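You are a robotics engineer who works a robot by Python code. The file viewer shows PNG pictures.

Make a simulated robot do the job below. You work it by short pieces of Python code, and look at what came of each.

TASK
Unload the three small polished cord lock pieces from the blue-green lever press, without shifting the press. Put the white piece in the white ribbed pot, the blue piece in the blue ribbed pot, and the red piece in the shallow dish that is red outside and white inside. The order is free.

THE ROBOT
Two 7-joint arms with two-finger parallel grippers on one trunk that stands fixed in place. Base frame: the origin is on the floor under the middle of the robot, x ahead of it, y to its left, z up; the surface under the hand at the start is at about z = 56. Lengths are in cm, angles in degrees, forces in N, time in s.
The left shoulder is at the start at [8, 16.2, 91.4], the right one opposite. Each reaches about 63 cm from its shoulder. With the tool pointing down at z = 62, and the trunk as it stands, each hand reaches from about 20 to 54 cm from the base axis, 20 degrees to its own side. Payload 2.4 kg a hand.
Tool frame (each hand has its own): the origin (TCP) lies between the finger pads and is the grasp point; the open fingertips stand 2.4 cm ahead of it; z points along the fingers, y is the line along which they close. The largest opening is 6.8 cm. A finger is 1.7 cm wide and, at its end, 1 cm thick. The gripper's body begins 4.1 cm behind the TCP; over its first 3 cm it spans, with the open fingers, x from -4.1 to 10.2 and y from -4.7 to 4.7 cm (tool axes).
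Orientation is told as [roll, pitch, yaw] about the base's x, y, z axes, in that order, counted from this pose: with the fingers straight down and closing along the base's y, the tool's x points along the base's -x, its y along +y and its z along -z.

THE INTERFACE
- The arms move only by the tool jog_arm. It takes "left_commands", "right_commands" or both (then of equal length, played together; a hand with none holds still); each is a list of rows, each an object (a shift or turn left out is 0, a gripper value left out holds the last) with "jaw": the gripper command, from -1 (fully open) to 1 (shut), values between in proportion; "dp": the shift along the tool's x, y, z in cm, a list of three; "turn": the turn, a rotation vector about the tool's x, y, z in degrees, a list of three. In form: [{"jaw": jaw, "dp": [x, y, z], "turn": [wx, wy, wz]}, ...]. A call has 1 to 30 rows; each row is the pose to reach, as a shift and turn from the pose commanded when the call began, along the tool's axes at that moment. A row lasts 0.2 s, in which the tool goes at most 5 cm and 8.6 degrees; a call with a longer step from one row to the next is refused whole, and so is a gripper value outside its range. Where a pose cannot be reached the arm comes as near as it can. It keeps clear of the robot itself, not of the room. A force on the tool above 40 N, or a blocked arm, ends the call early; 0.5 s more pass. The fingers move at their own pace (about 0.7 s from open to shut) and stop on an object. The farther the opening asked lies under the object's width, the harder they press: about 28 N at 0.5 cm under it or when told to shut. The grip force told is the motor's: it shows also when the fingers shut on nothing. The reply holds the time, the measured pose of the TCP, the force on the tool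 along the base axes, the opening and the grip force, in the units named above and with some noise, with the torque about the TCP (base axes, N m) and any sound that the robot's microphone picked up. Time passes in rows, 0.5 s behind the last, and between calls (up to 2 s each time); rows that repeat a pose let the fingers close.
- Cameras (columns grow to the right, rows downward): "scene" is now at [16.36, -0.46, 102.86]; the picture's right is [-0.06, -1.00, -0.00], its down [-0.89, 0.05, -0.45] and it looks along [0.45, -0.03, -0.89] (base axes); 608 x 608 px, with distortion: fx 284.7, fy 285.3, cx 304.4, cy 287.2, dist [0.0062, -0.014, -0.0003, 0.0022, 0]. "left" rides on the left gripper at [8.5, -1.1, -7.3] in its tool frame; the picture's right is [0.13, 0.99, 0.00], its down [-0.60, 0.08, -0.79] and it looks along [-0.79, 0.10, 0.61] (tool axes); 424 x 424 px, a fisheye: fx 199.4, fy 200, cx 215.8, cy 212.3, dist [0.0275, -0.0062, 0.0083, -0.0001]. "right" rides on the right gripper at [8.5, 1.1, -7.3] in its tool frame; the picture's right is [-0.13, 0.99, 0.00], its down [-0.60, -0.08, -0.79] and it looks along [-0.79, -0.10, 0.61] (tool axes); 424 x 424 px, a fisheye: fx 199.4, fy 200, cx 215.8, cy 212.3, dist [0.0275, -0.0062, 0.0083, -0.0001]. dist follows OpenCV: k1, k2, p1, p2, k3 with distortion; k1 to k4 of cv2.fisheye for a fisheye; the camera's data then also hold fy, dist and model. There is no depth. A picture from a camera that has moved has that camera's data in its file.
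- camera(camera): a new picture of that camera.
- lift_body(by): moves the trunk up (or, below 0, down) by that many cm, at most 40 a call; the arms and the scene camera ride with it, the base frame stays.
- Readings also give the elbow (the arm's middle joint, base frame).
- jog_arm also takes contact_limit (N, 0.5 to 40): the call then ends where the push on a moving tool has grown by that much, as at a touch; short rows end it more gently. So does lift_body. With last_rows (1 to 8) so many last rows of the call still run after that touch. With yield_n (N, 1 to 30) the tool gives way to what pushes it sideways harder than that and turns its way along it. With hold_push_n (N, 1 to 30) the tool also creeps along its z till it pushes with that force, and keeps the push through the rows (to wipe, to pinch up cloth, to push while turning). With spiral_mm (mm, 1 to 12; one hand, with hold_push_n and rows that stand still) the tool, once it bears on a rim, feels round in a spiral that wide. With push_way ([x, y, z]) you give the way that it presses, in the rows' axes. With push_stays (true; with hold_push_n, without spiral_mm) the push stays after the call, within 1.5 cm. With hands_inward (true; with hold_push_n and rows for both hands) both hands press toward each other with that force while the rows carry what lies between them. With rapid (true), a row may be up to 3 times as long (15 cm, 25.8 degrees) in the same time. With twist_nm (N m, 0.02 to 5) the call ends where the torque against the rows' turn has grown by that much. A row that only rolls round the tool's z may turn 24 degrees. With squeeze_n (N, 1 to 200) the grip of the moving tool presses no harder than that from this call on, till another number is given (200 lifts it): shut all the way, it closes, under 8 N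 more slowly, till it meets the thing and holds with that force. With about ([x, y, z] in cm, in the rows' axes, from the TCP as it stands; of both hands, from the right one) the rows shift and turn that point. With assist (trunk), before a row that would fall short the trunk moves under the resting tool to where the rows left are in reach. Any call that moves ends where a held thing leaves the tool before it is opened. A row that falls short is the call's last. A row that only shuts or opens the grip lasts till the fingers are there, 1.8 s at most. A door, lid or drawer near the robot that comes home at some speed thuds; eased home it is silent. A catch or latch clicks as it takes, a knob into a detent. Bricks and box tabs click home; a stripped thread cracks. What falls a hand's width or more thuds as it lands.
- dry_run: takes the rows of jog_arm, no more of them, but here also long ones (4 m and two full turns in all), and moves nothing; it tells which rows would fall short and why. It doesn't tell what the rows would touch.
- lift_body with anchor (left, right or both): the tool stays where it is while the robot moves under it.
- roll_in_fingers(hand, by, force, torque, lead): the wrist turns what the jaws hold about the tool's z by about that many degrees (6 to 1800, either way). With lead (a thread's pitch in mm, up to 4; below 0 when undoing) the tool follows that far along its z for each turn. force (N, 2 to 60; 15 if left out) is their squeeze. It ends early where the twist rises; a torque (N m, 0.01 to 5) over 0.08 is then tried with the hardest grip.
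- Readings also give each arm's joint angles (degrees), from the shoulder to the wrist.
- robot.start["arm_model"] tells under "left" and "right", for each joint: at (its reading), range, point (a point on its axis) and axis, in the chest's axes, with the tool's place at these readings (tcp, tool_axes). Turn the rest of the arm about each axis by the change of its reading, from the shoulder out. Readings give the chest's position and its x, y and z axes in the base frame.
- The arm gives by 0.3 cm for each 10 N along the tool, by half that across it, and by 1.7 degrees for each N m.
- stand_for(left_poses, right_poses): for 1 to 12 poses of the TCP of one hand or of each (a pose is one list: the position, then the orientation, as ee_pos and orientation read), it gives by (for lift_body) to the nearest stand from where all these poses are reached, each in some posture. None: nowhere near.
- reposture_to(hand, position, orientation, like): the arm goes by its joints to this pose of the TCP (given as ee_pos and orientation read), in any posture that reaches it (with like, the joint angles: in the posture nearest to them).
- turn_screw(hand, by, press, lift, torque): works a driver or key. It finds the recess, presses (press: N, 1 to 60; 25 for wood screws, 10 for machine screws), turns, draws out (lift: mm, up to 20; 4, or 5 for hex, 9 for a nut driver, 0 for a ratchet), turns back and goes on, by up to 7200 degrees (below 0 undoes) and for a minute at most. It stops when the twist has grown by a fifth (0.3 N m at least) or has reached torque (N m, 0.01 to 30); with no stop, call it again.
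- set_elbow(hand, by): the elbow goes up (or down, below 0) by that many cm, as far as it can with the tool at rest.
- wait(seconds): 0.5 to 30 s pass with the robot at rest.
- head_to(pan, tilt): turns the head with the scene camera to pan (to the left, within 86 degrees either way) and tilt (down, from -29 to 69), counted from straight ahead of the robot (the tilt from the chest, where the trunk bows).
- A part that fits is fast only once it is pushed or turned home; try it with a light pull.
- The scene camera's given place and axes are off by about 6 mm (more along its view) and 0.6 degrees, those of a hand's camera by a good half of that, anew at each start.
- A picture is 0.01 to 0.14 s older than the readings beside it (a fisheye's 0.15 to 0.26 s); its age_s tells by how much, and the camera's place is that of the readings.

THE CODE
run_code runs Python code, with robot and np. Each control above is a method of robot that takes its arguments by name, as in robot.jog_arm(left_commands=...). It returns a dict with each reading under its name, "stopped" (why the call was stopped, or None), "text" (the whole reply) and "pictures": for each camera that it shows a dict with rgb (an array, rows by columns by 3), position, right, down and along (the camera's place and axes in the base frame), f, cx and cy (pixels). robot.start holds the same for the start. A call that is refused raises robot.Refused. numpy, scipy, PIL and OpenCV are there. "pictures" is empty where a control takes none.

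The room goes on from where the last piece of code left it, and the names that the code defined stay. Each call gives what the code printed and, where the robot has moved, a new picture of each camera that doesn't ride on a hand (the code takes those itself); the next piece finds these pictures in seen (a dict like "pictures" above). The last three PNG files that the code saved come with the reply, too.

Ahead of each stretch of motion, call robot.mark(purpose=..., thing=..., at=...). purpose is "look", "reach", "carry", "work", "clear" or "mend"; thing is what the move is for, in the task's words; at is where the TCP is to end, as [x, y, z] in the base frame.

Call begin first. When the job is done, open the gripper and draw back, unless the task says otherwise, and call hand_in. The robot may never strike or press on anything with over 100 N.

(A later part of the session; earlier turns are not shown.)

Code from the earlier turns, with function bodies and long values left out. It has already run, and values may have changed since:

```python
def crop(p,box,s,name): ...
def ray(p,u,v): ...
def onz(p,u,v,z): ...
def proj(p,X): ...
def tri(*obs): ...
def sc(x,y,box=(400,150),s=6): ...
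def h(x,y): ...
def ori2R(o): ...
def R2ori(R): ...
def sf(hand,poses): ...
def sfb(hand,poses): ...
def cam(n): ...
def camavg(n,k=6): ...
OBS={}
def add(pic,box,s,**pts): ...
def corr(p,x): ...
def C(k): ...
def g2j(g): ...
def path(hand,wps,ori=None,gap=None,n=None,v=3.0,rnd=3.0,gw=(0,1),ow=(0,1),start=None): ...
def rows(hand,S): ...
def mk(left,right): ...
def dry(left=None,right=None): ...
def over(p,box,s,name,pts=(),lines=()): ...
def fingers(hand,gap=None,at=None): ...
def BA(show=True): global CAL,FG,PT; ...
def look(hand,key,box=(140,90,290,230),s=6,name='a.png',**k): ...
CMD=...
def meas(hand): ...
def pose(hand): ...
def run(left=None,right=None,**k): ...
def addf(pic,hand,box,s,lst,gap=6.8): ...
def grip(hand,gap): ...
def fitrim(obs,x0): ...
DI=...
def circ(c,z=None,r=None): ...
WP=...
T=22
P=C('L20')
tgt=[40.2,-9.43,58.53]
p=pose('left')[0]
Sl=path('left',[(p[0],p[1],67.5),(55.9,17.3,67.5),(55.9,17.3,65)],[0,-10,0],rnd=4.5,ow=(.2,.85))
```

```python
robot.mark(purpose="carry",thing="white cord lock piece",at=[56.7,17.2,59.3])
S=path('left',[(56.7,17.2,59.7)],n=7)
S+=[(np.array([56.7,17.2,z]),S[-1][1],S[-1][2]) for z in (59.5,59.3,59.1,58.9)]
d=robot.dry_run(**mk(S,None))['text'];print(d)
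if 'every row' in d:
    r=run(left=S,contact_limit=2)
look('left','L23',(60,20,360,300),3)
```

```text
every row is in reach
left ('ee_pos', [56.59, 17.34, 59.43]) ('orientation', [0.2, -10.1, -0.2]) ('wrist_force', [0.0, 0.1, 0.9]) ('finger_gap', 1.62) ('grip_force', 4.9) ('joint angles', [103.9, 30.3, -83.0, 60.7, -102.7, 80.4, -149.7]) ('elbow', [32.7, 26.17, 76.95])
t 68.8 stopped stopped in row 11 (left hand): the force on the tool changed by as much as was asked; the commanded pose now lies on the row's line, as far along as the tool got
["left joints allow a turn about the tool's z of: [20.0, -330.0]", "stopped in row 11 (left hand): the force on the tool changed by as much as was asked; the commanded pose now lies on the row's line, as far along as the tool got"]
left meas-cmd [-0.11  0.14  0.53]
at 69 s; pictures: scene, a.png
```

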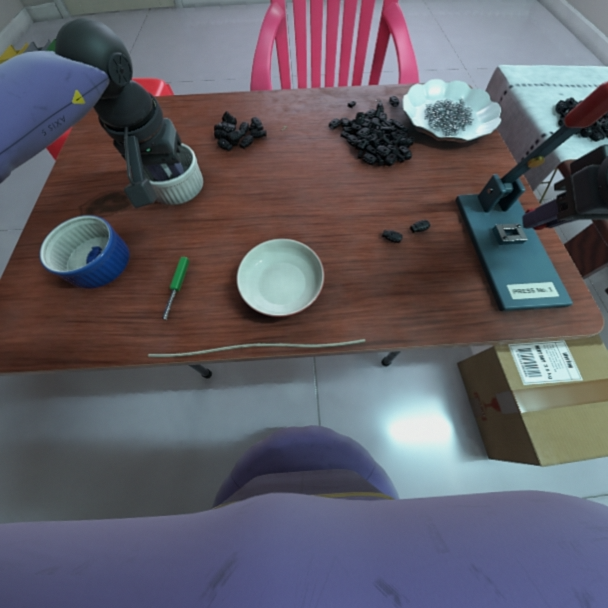

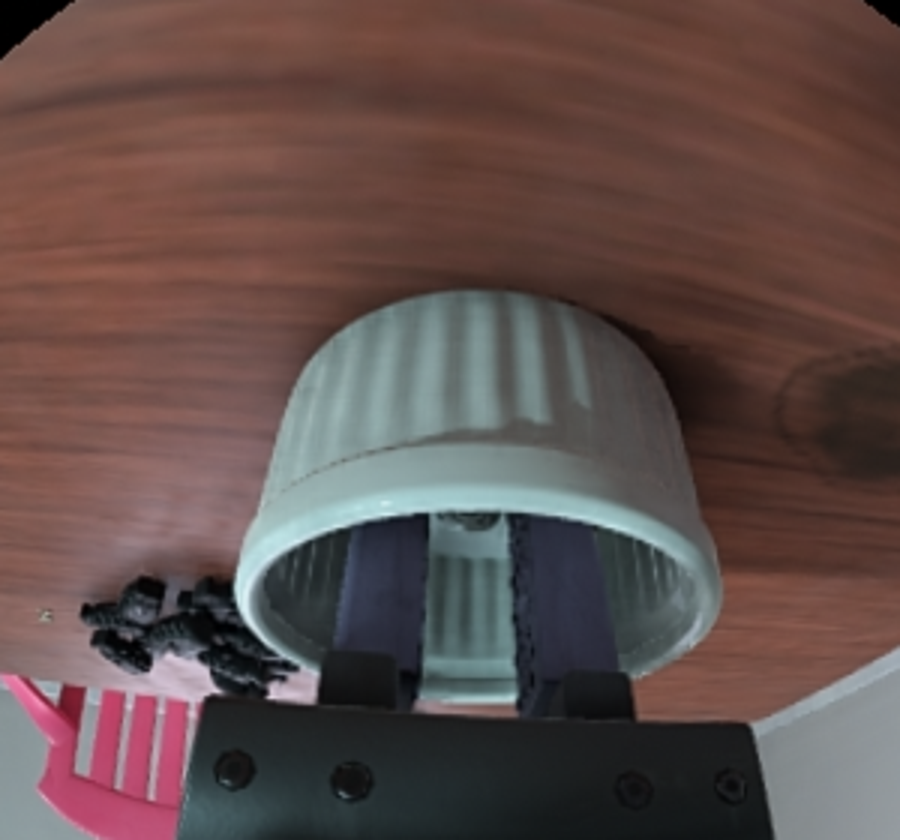

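```python
CMD['left']=(np.array([56.7,17.2,59.4]),ori2R([0,-10,0]))
robot.mark(purpose="clear",thing="white cord lock piece",at=[53,20,72])
run(left=grip('left',2.7))
run(left=path('left',[(56,17.2,67),(53,20,72)],gap=6.8,gw=(.55,1),rnd=3))
look('left','L24',(60,20,360,300),3)
p=pose('right')[0]
for yaw in (0,20):
    Sr=path('right',[p+[-.8,1,1.8],(37,0.9,66.2),(37,0.9,61.5)],[0,-T,yaw],rnd=3,ow=(.25,.9))
    dry(right=Sr+[(np.array([37,.9,59]),Sr[-1][1],1.)])
```

```text
left ('ee_pos', [56.7, 17.36, 59.34]) ('orientation', [0.3, -10.0, -0.2]) ('wrist_force', [0.9, -0.5, 0.2]) ('finger_gap', 2.72) ('grip_force', 0.3) ('joint angles', [103.9, 30.0, -83.0, 60.0, -102.6, 80.4, -150.1]) ('elbow', [32.66, 26.02, 76.69])
t 69.3 stopped None
["left joints allow a turn about the tool's z of: [20.0, -330.0]"]
left meas-cmd [ 0.    0.16 -0.06]
left ('ee_pos', [52.89, 20.12, 71.87]) ('orientation', [0.1, -10.0, -0.1]) ('wrist_force', [-0.7, -0.1, -0.1]) ('finger_gap', 6.8) ('grip_force', 0.2) ('joint angles', [118.1, 40.9, -77.7, 74.6, -95.5, 98.5, -147.1]) ('elbow', [30.23, 30.12, 82.07])
t 71.1 stopped None
["left joints allow a turn about the tool's z of: [20.0, -320.0]"]
left meas-cmd [-0.11  0.12 -0.13]
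right hand would fall short: row 12, 13, 14, 15, 16, 17, 18 (row 12: joint 2 at its end (1 is at the shoulder); short by 1.6 cm and 0.0 degrees; another posture of the arm reaches the last pose; with assist the robot looks for a place from which the rows are in reach)
right hand would fall short: row 13, 14, 15, 16, 17, 18 (row 13: joint 2 at its end (1 is at the shoulder); short by 2.6 cm and 2.0 degrees; another posture of the arm reaches the last pose; with assist the robot looks for a place from which the rows are in reach)
at 71 s; pictures: scene, a.png
```

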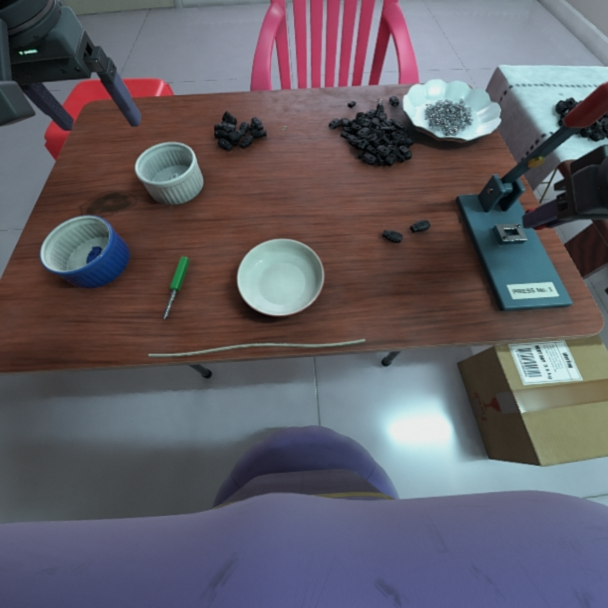

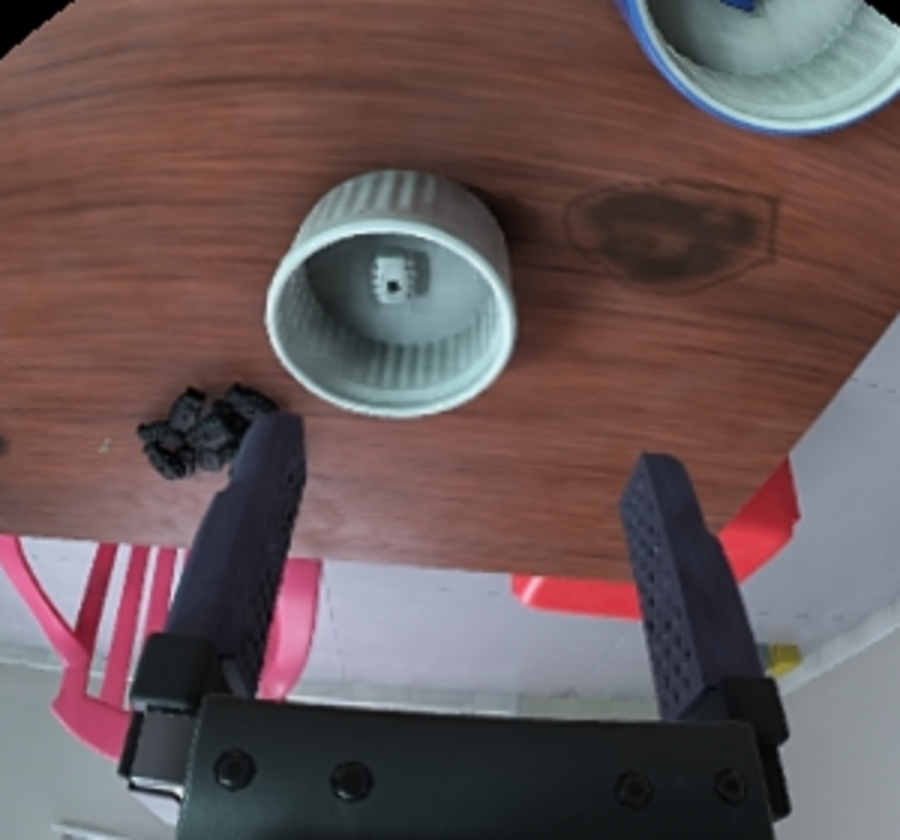

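```python
def toDish(t,yaw,z=61.8):
    R=ori2R([0,-t,yaw]); c=np.array([37.7,0.9,57])-2.4*R[:,2]
    S=path('right',[p+[-.8,1,1.8],(c[0],c[1],66.2),(c[0],c[1],z)],[0,-t,yaw],rnd=3,ow=(.2,.9))
    return S,c
for t in (22,12,0):
  for yaw in (0,20,40,55,70):
    S,c=toDish(t,yaw)
    print(t,yaw,len(S),end=' ');dry(right=S+[(np.array([c[0],c[1],z]),S[-1][1],1.) for z in (60.4,59)])
```

```text
22 0 17 right hand would fall short: row 12, 13, 14, 15, 16, 17, 18, 19 (row 12: joint 2 at its end (1 is at the shoulder); short by 1.4 cm and 0.0 degrees; another posture of the arm reaches the last pose; with assist the robot looks for a place from which the rows are in reach)
22 20 17 right hand would fall short: row 13, 14, 15, 16, 17, 18, 19 (row 13: joint 2 at its end (1 is at the shoulder); short by 2.1 cm and 2.0 degrees; another posture of the arm reaches the last pose; with assist the robot looks for a place from which the rows are in reach)
22 40 17 right hand would fall short: row 14, 15, 16, 17, 18, 19 (row 14: joint 2 at its end (1 is at the shoulder); short by 2.0 cm and 3.0 degrees; another posture of the arm reaches the last pose; with assist the robot looks for a place from which the rows are in reach)
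22 55 16 right hand would fall short: row 14, 15, 16, 17, 18 (row 14: joint 1, 2 at its end (1 is at the shoulder); short by 0.9 cm and 0.0 degrees; another posture of the arm reaches the last pose; with assist the robot looks for a place from which the rows are in reach)
22 70 19 every row is in reach
12 0 17 right hand would fall short: row 12, 13, 14, 15, 16, 17, 18, 19 (row 12: joint 2 at its end (1 is at the shoulder); short by 1.4 cm and 1.0 degrees; another posture of the arm reaches the last pose; with assist the robot looks for a place from which the rows are in reach)
12 20 17 right hand would fall short: row 13, 14, 15, 16, 17, 18, 19 (row 13: joint 2 at its end (1 is at the shoulder); short by 3.0 cm and 3.0 degrees; another posture of the arm reaches the last pose; with assist the robot looks for a place from which the rows are in reach)
12 40 17 right hand would fall short: row 13, 14, 15, 16, 17, 18, 19 (row 13: joint 2 at its end (1 is at the shoulder); short by 1.9 cm and 3.0 degrees; another posture of the arm reaches the last pose; with assist the robot looks for a place from which the rows are in reach)
12 55 17 right hand would fall short: row 13, 14, 15, 16, 17, 18, 19 (row 13: joint 2 at its end (1 is at the shoulder); short by 1.2 cm and 3.0 degrees; another posture of the arm reaches the last pose; with assist the robot looks for a place from which the rows are in reach)
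12 70 19 right hand would fall short: row 15, 16, 17, 18, 19, 20, 21 (row 15: joint 2 at its end (1 is at the shoulder); short by 1.9 cm and 5.0 degrees; another posture of the arm reaches the last pose; with assist the robot looks for a place from which the rows are in reach)
0 0 17 right hand would fall short: row 12, 13, 14, 15, 16, 17, 18, 19 (row 12: joint 2 at its end (1 is at the shoulder); short by 1.8 cm and 1.0 degrees; another posture of the arm reaches the last pose; with assist the robot looks for a place from which the rows are in reach)
0 20 17 right hand would fall short: row 12, 13, 14, 15, 16, 17, 18, 19 (row 12: joint 2 at its end (1 is at the shoulder); short by 1.6 cm and 2.0 degrees; another posture of the arm reaches the last pose; with assist the robot looks for a place from which the rows are in reach)
0 40 17 right hand would fall short: row 12, 13, 14, 15, 16, 17, 18, 19 (row 12: joint 2 at its end (1 is at the shoulder); short by 1.4 cm and 2.0 degrees; another posture of the arm reaches the last pose; with assist the robot looks for a place from which the rows are in reach)
0 55 17 right hand would fall short: row 12, 13, 14, 15, 16, 17, 18, 19 (row 12: joint 2 at its end (1 is at the shoulder); short by 1.2 cm and 3.0 degrees; another posture of the arm reaches the last pose; with assist the robot looks for a place from which the rows are in reach)
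0 70 20 right hand would fall short: row 14, 15, 16, 17, 18, 19, 20, 21, 22 (row 14: joint 2 at its end (1 is at the shoulder); short by 0.9 cm and 2.0 degrees; another posture of the arm reaches the last pose; with assist the robot looks for a place from which the rows are in reach)
at 71 s; pictures: scene
```

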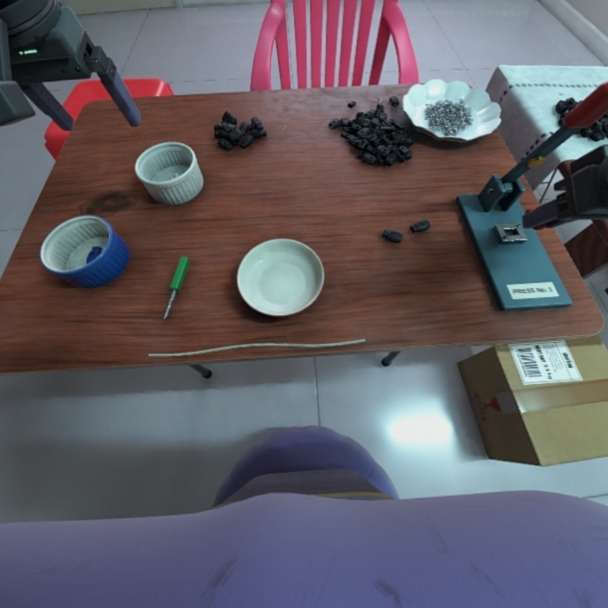

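```python
ok=[]
for t,yaw in ((24,78),(22,78),(24,70),(22,70)):
    S,c=toDish(t,yaw)
    d=robot.dry_run(**mk(None,S+[(np.array([c[0],c[1],z]),S[-1][1],1.) for z in (60.4,58.8)]))['text'];print(t,yaw,d)
    if 'every row' in d: ok.append((t,yaw))
t,yaw=ok[0];S,c=toDish(t,yaw)
robot.mark(purpose="carry",thing="red cord lock piece",at=[float(c[0]),float(c[1]),59.4])
r=run(right=S)
look('right','R25',(60,20,360,300),3,lines=[circ(DI)])
look('scene','S25',(200,170,400,350),4,'b.png')
```

```text
24 78 every row is in reach
22 78 every row is in reach
24 70 every row is in reach
22 70 every row is in reach
right ('ee_pos', [37.72, -0.06, 61.62]) ('orientation', [0.2, -23.6, 77.6]) ('wrist_force', [0.6, 1.1, 0.3]) ('finger_gap', 1.61) ('grip_force', 4.1) ('joint angles', [-55.3, 146.4, 68.6, 122.6, -93.0, 48.9, -168.7]) ('elbow', [31.8, -27.35, 83.88])
t 75.8 stopped None
["right joints allow a turn about the tool's z of: [340.0, 0.0]"]
right meas-cmd [ 0.22 -0.01 -0.18]
at 76 s; pictures: scene, a.png, b.png
```

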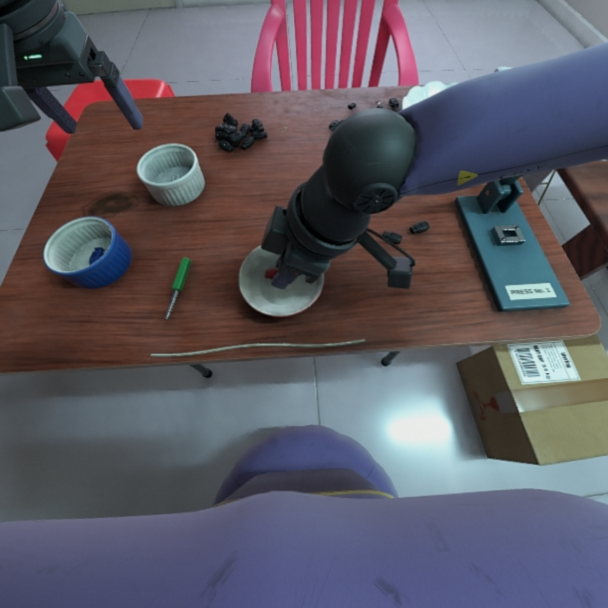

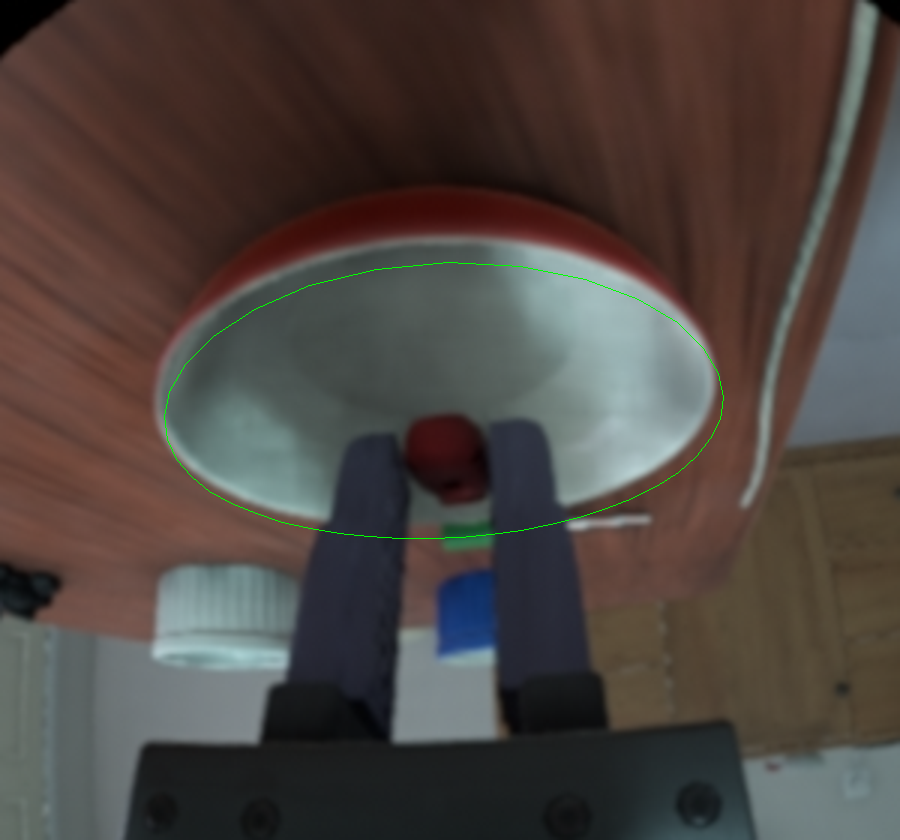

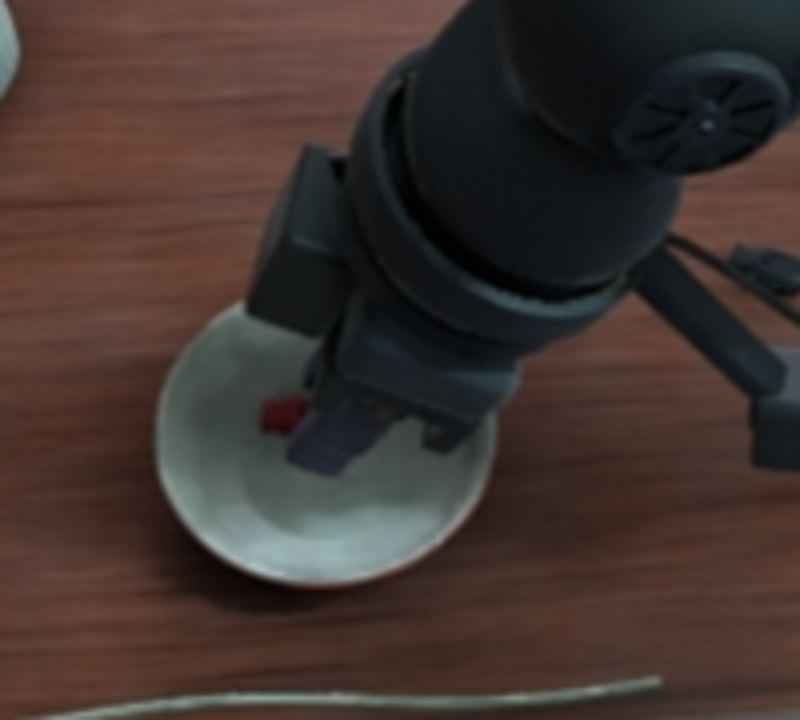

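```python
robot.mark(purpose="carry",thing="red cord lock piece",at=[37.5,-0.4,59.0])
S=path('right',[(37.5,-0.4,59.7)],n=4)
S+=[(np.array([37.5,-0.4,z]),S[-1][1],S[-1][2]) for z in (59.5,59.3,59.1,58.9,58.7,58.55)]
d=robot.dry_run(**mk(None,S))['text'];print(d)
if 'every row' in d: r=run(right=S,contact_limit=2)
look('right','R26',(60,20,360,300),3)
look('scene','S26',(200,170,400,350),4,'b.png')
```

```text
every row is in reach
right ('ee_pos', [37.51, -0.28, 59.51]) ('orientation', [0.1, -23.8, 77.7]) ('wrist_force', [0.3, 0.2, 0.4]) ('finger_gap', 1.6) ('grip_force', 3.3) ('joint angles', [-57.7, 146.4, 65.8, 122.2, -97.2, 46.4, -167.9]) ('elbow', [31.91, -27.5, 82.71])
t 77.6 stopped stopped in row 6 (right hand): the force on the tool changed by as much as was asked; the commanded pose now lies on the row's line, as far along as the tool got
["right joints allow a turn about the tool's z of: [340.0, 0.0]", "stopped in row 6 (right hand): the force on the tool changed by as much as was asked; the commanded pose now lies on the row's line, as far along as the tool got"]
right meas-cmd [0.01 0.12 0.96]
at 78 s; pictures: scene, a.png, b.png
```

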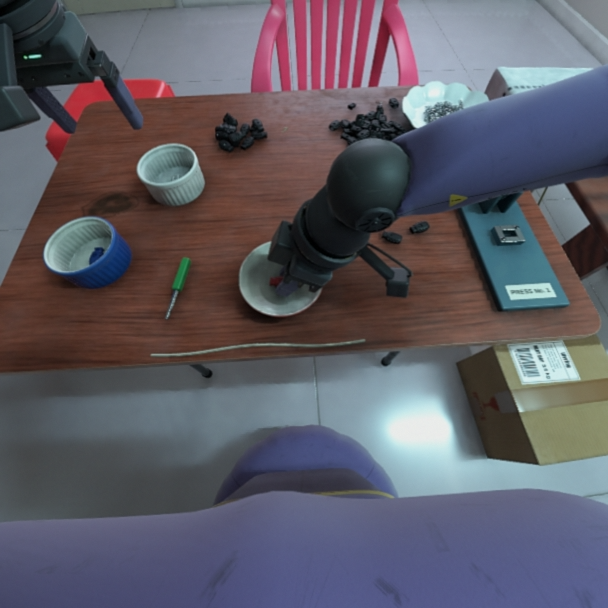

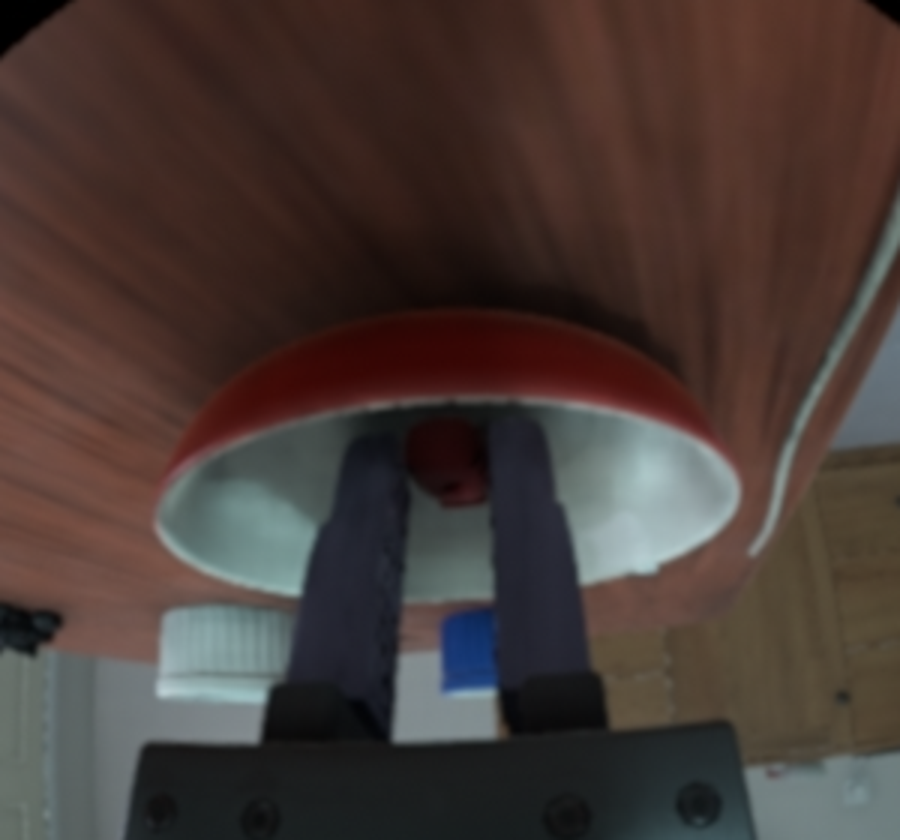

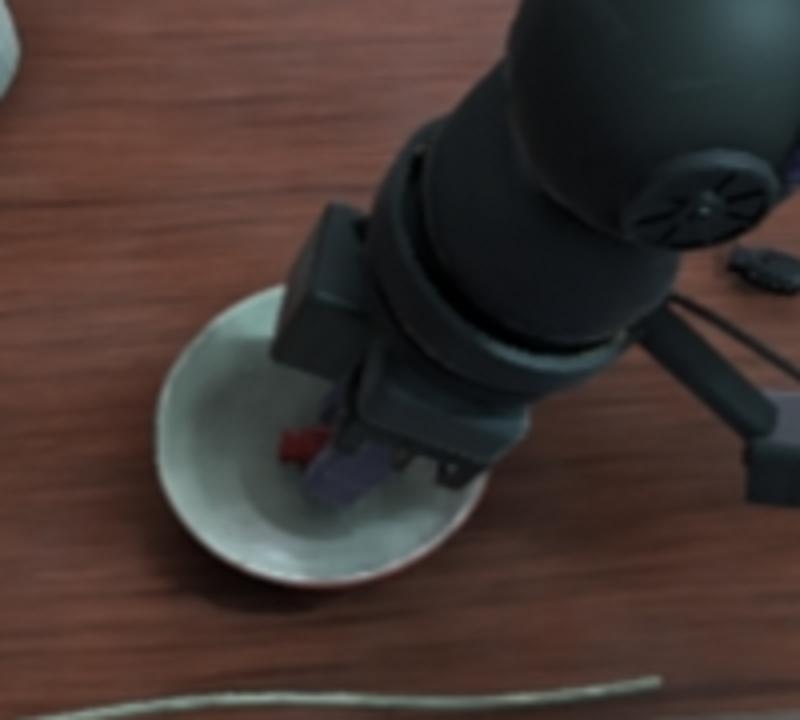

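```python
CMD['right']=(np.array([37.5,-0.4,59.5]),ori2R([0,-24,78]))
S=path('right',[(37.3,-1.5,66),(36,-13,72)],[0,-20,45],6.8,gw=(.4,1),ow=(.25,1),rnd=3,start=(*pose('right'),g2j(2.7)))
d=robot.dry_run(**mk(None,S))['text'];print(d)
if 'every row' in d:
    robot.mark(purpose="clear",thing="red cord lock piece",at=[36,-13,72])
    run(right=grip('right',2.7)); run(right=S)
    look('scene','S27',(20,120,340,340),3,'a.png')
    look('right','R27',(0,0,424,424),2,'b.png')
    P=C('S26');over(P,(448,170,588,320),5,'c.png',pts=[onz(C('S1'),*OBS[k]['S1'],57.3) for k in ('lFL','lFR','lNL','lNR','bNL','bNR')])
```

```text
every row is in reach
right ('ee_pos', [37.52, -0.33, 59.46]) ('orientation', [0.3, -23.7, 77.6]) ('wrist_force', [-0.4, -0.2, -0.1]) ('finger_gap', 2.7) ('grip_force', 0.1) ('joint angles', [-57.7, 146.3, 65.7, 122.1, -97.1, 46.4, -168.1]) ('elbow', [31.91, -27.5, 82.71])
t 78.6 stopped None
["right joints allow a turn about the tool's z of: [340.0, 0.0]"]
right meas-cmd [ 0.02  0.07 -0.04]
right ('ee_pos', [35.97, -12.95, 71.98]) ('orientation', [-0.2, -19.8, 45.1]) ('wrist_force', [0.4, 0.0, 0.6]) ('finger_gap', 6.78) ('grip_force', 0.0) ('joint angles', [-28.8, 116.0, 69.8, 136.3, -75.7, 71.1, -154.5]) ('elbow', [20.96, -36.46, 87.0])
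t 80.9 stopped None
["right joints allow a turn about the tool's z of: [330.0, -10.0]"]
right meas-cmd [-0.03  0.05 -0.02]
at 81 s; pictures: scene, a.png, b.png, c.png
```

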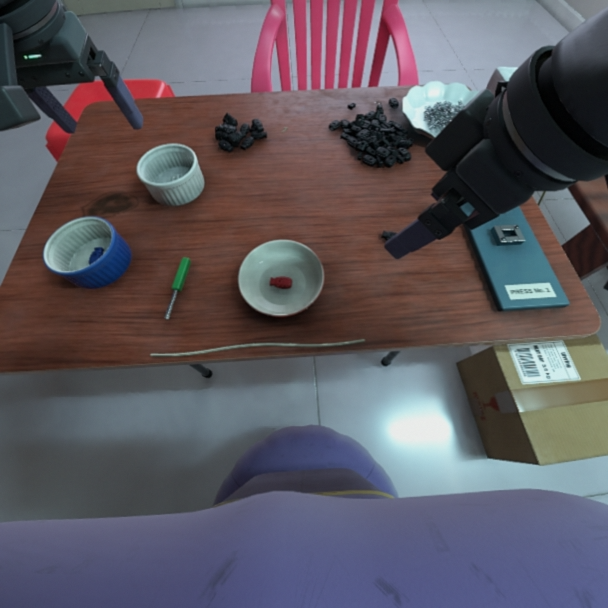

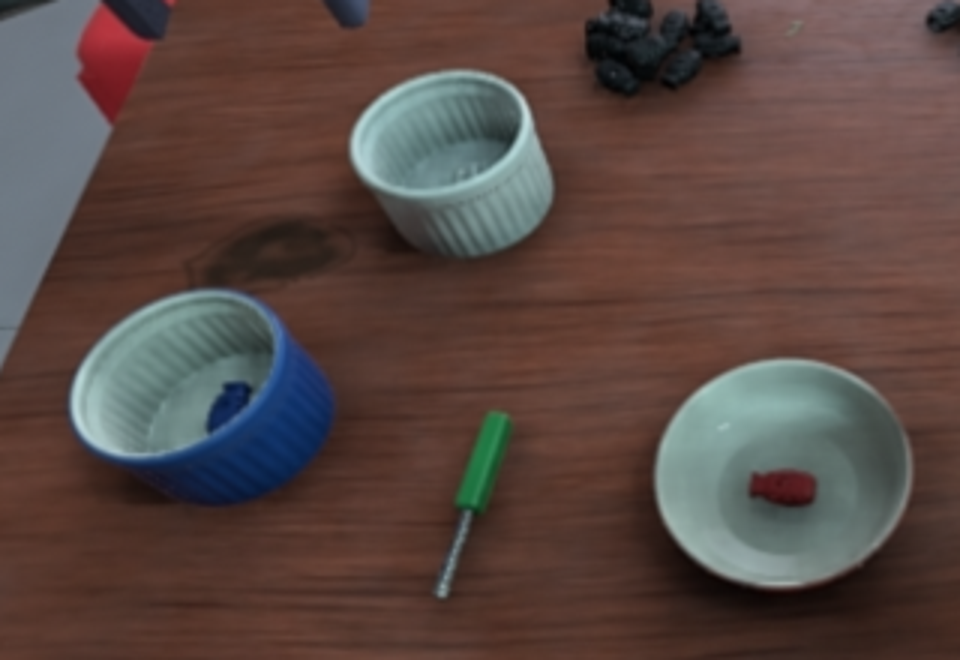

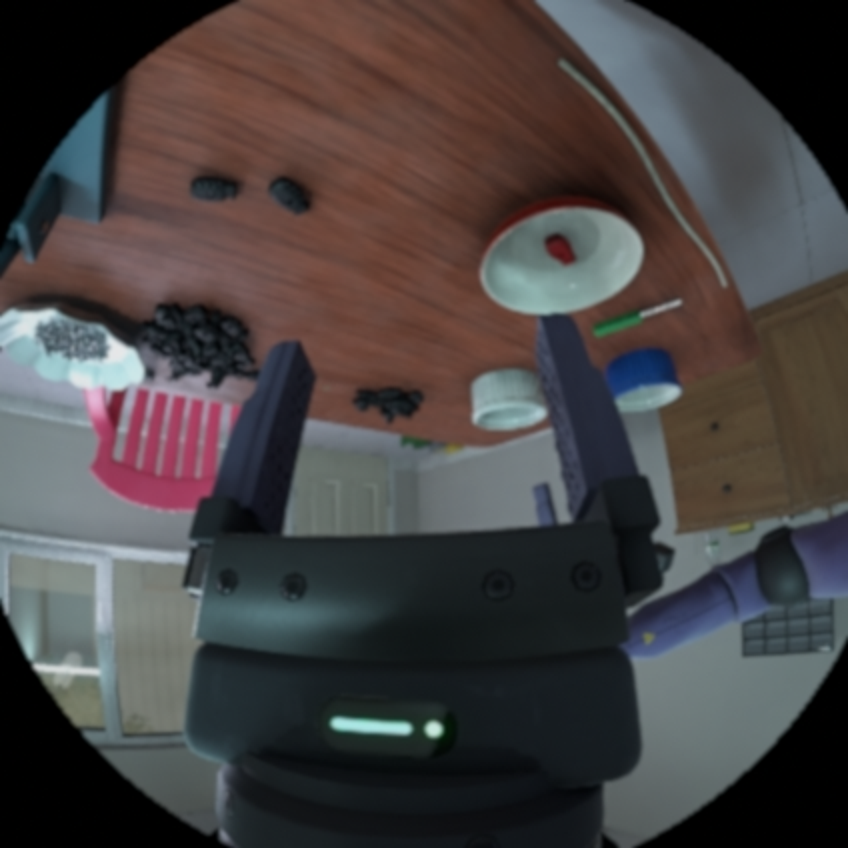

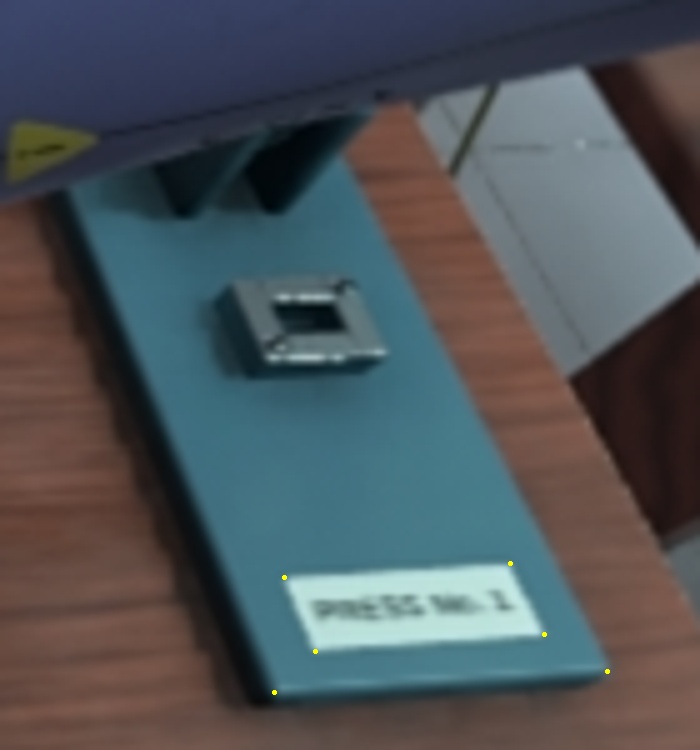

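```python
look('left','L28',(0,0,424,424),2,'a.png',pts=[PT['pin'],(46.8,-30.85,71.07)])
look('right','R28',(0,60,120,260),5,'b.png',pts=[PT['pin'],(48.9,-30.9,62.5)])
```

```text
at 81 s; pictures: a.png, b.png
```

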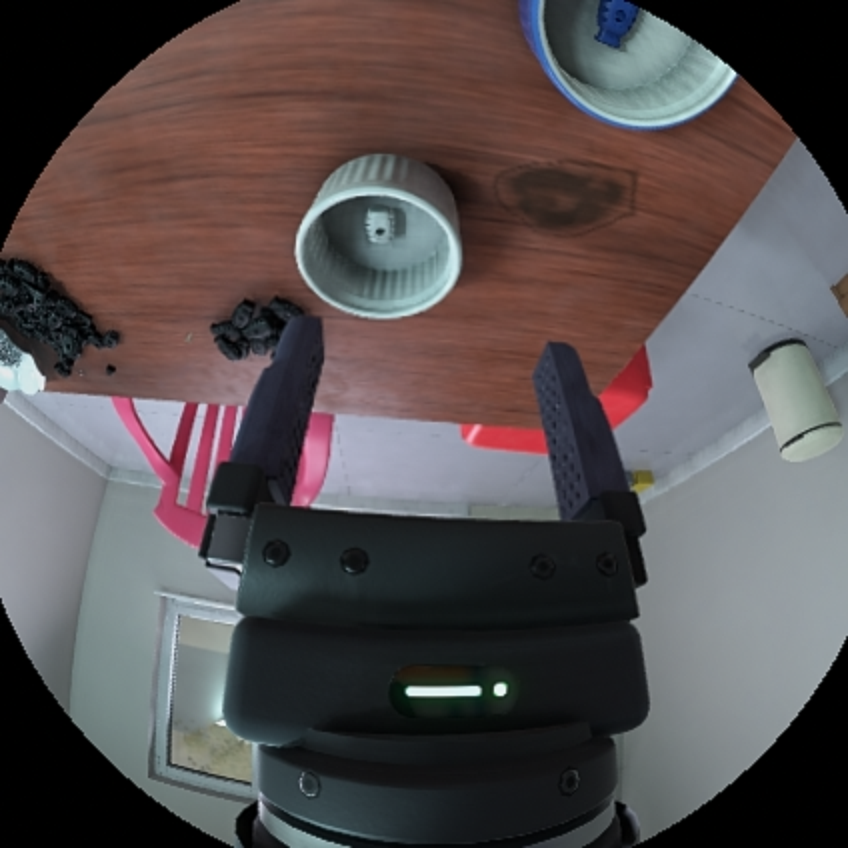

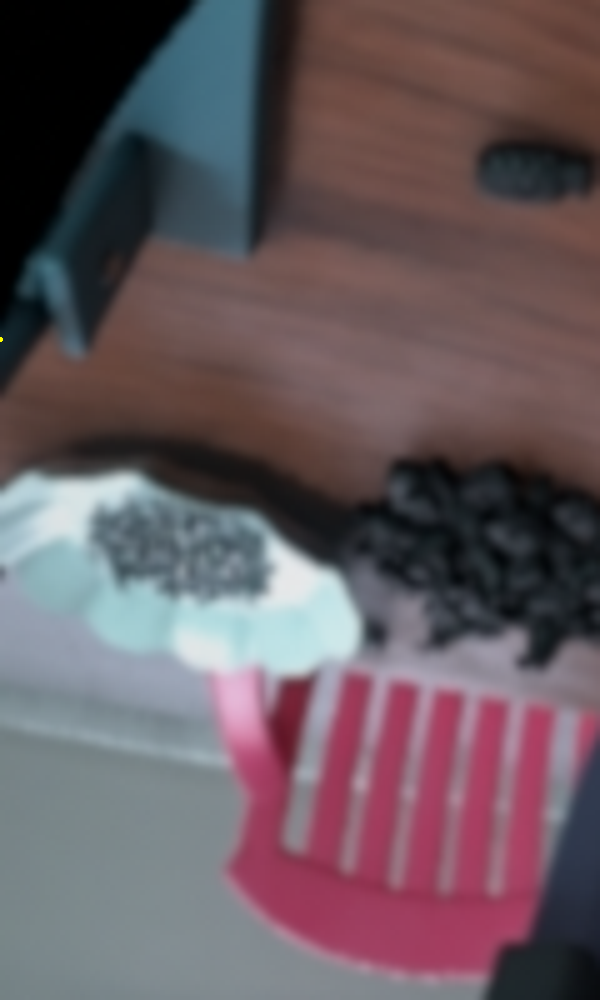

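Request:
hand_in()

```text
Handed in.
```

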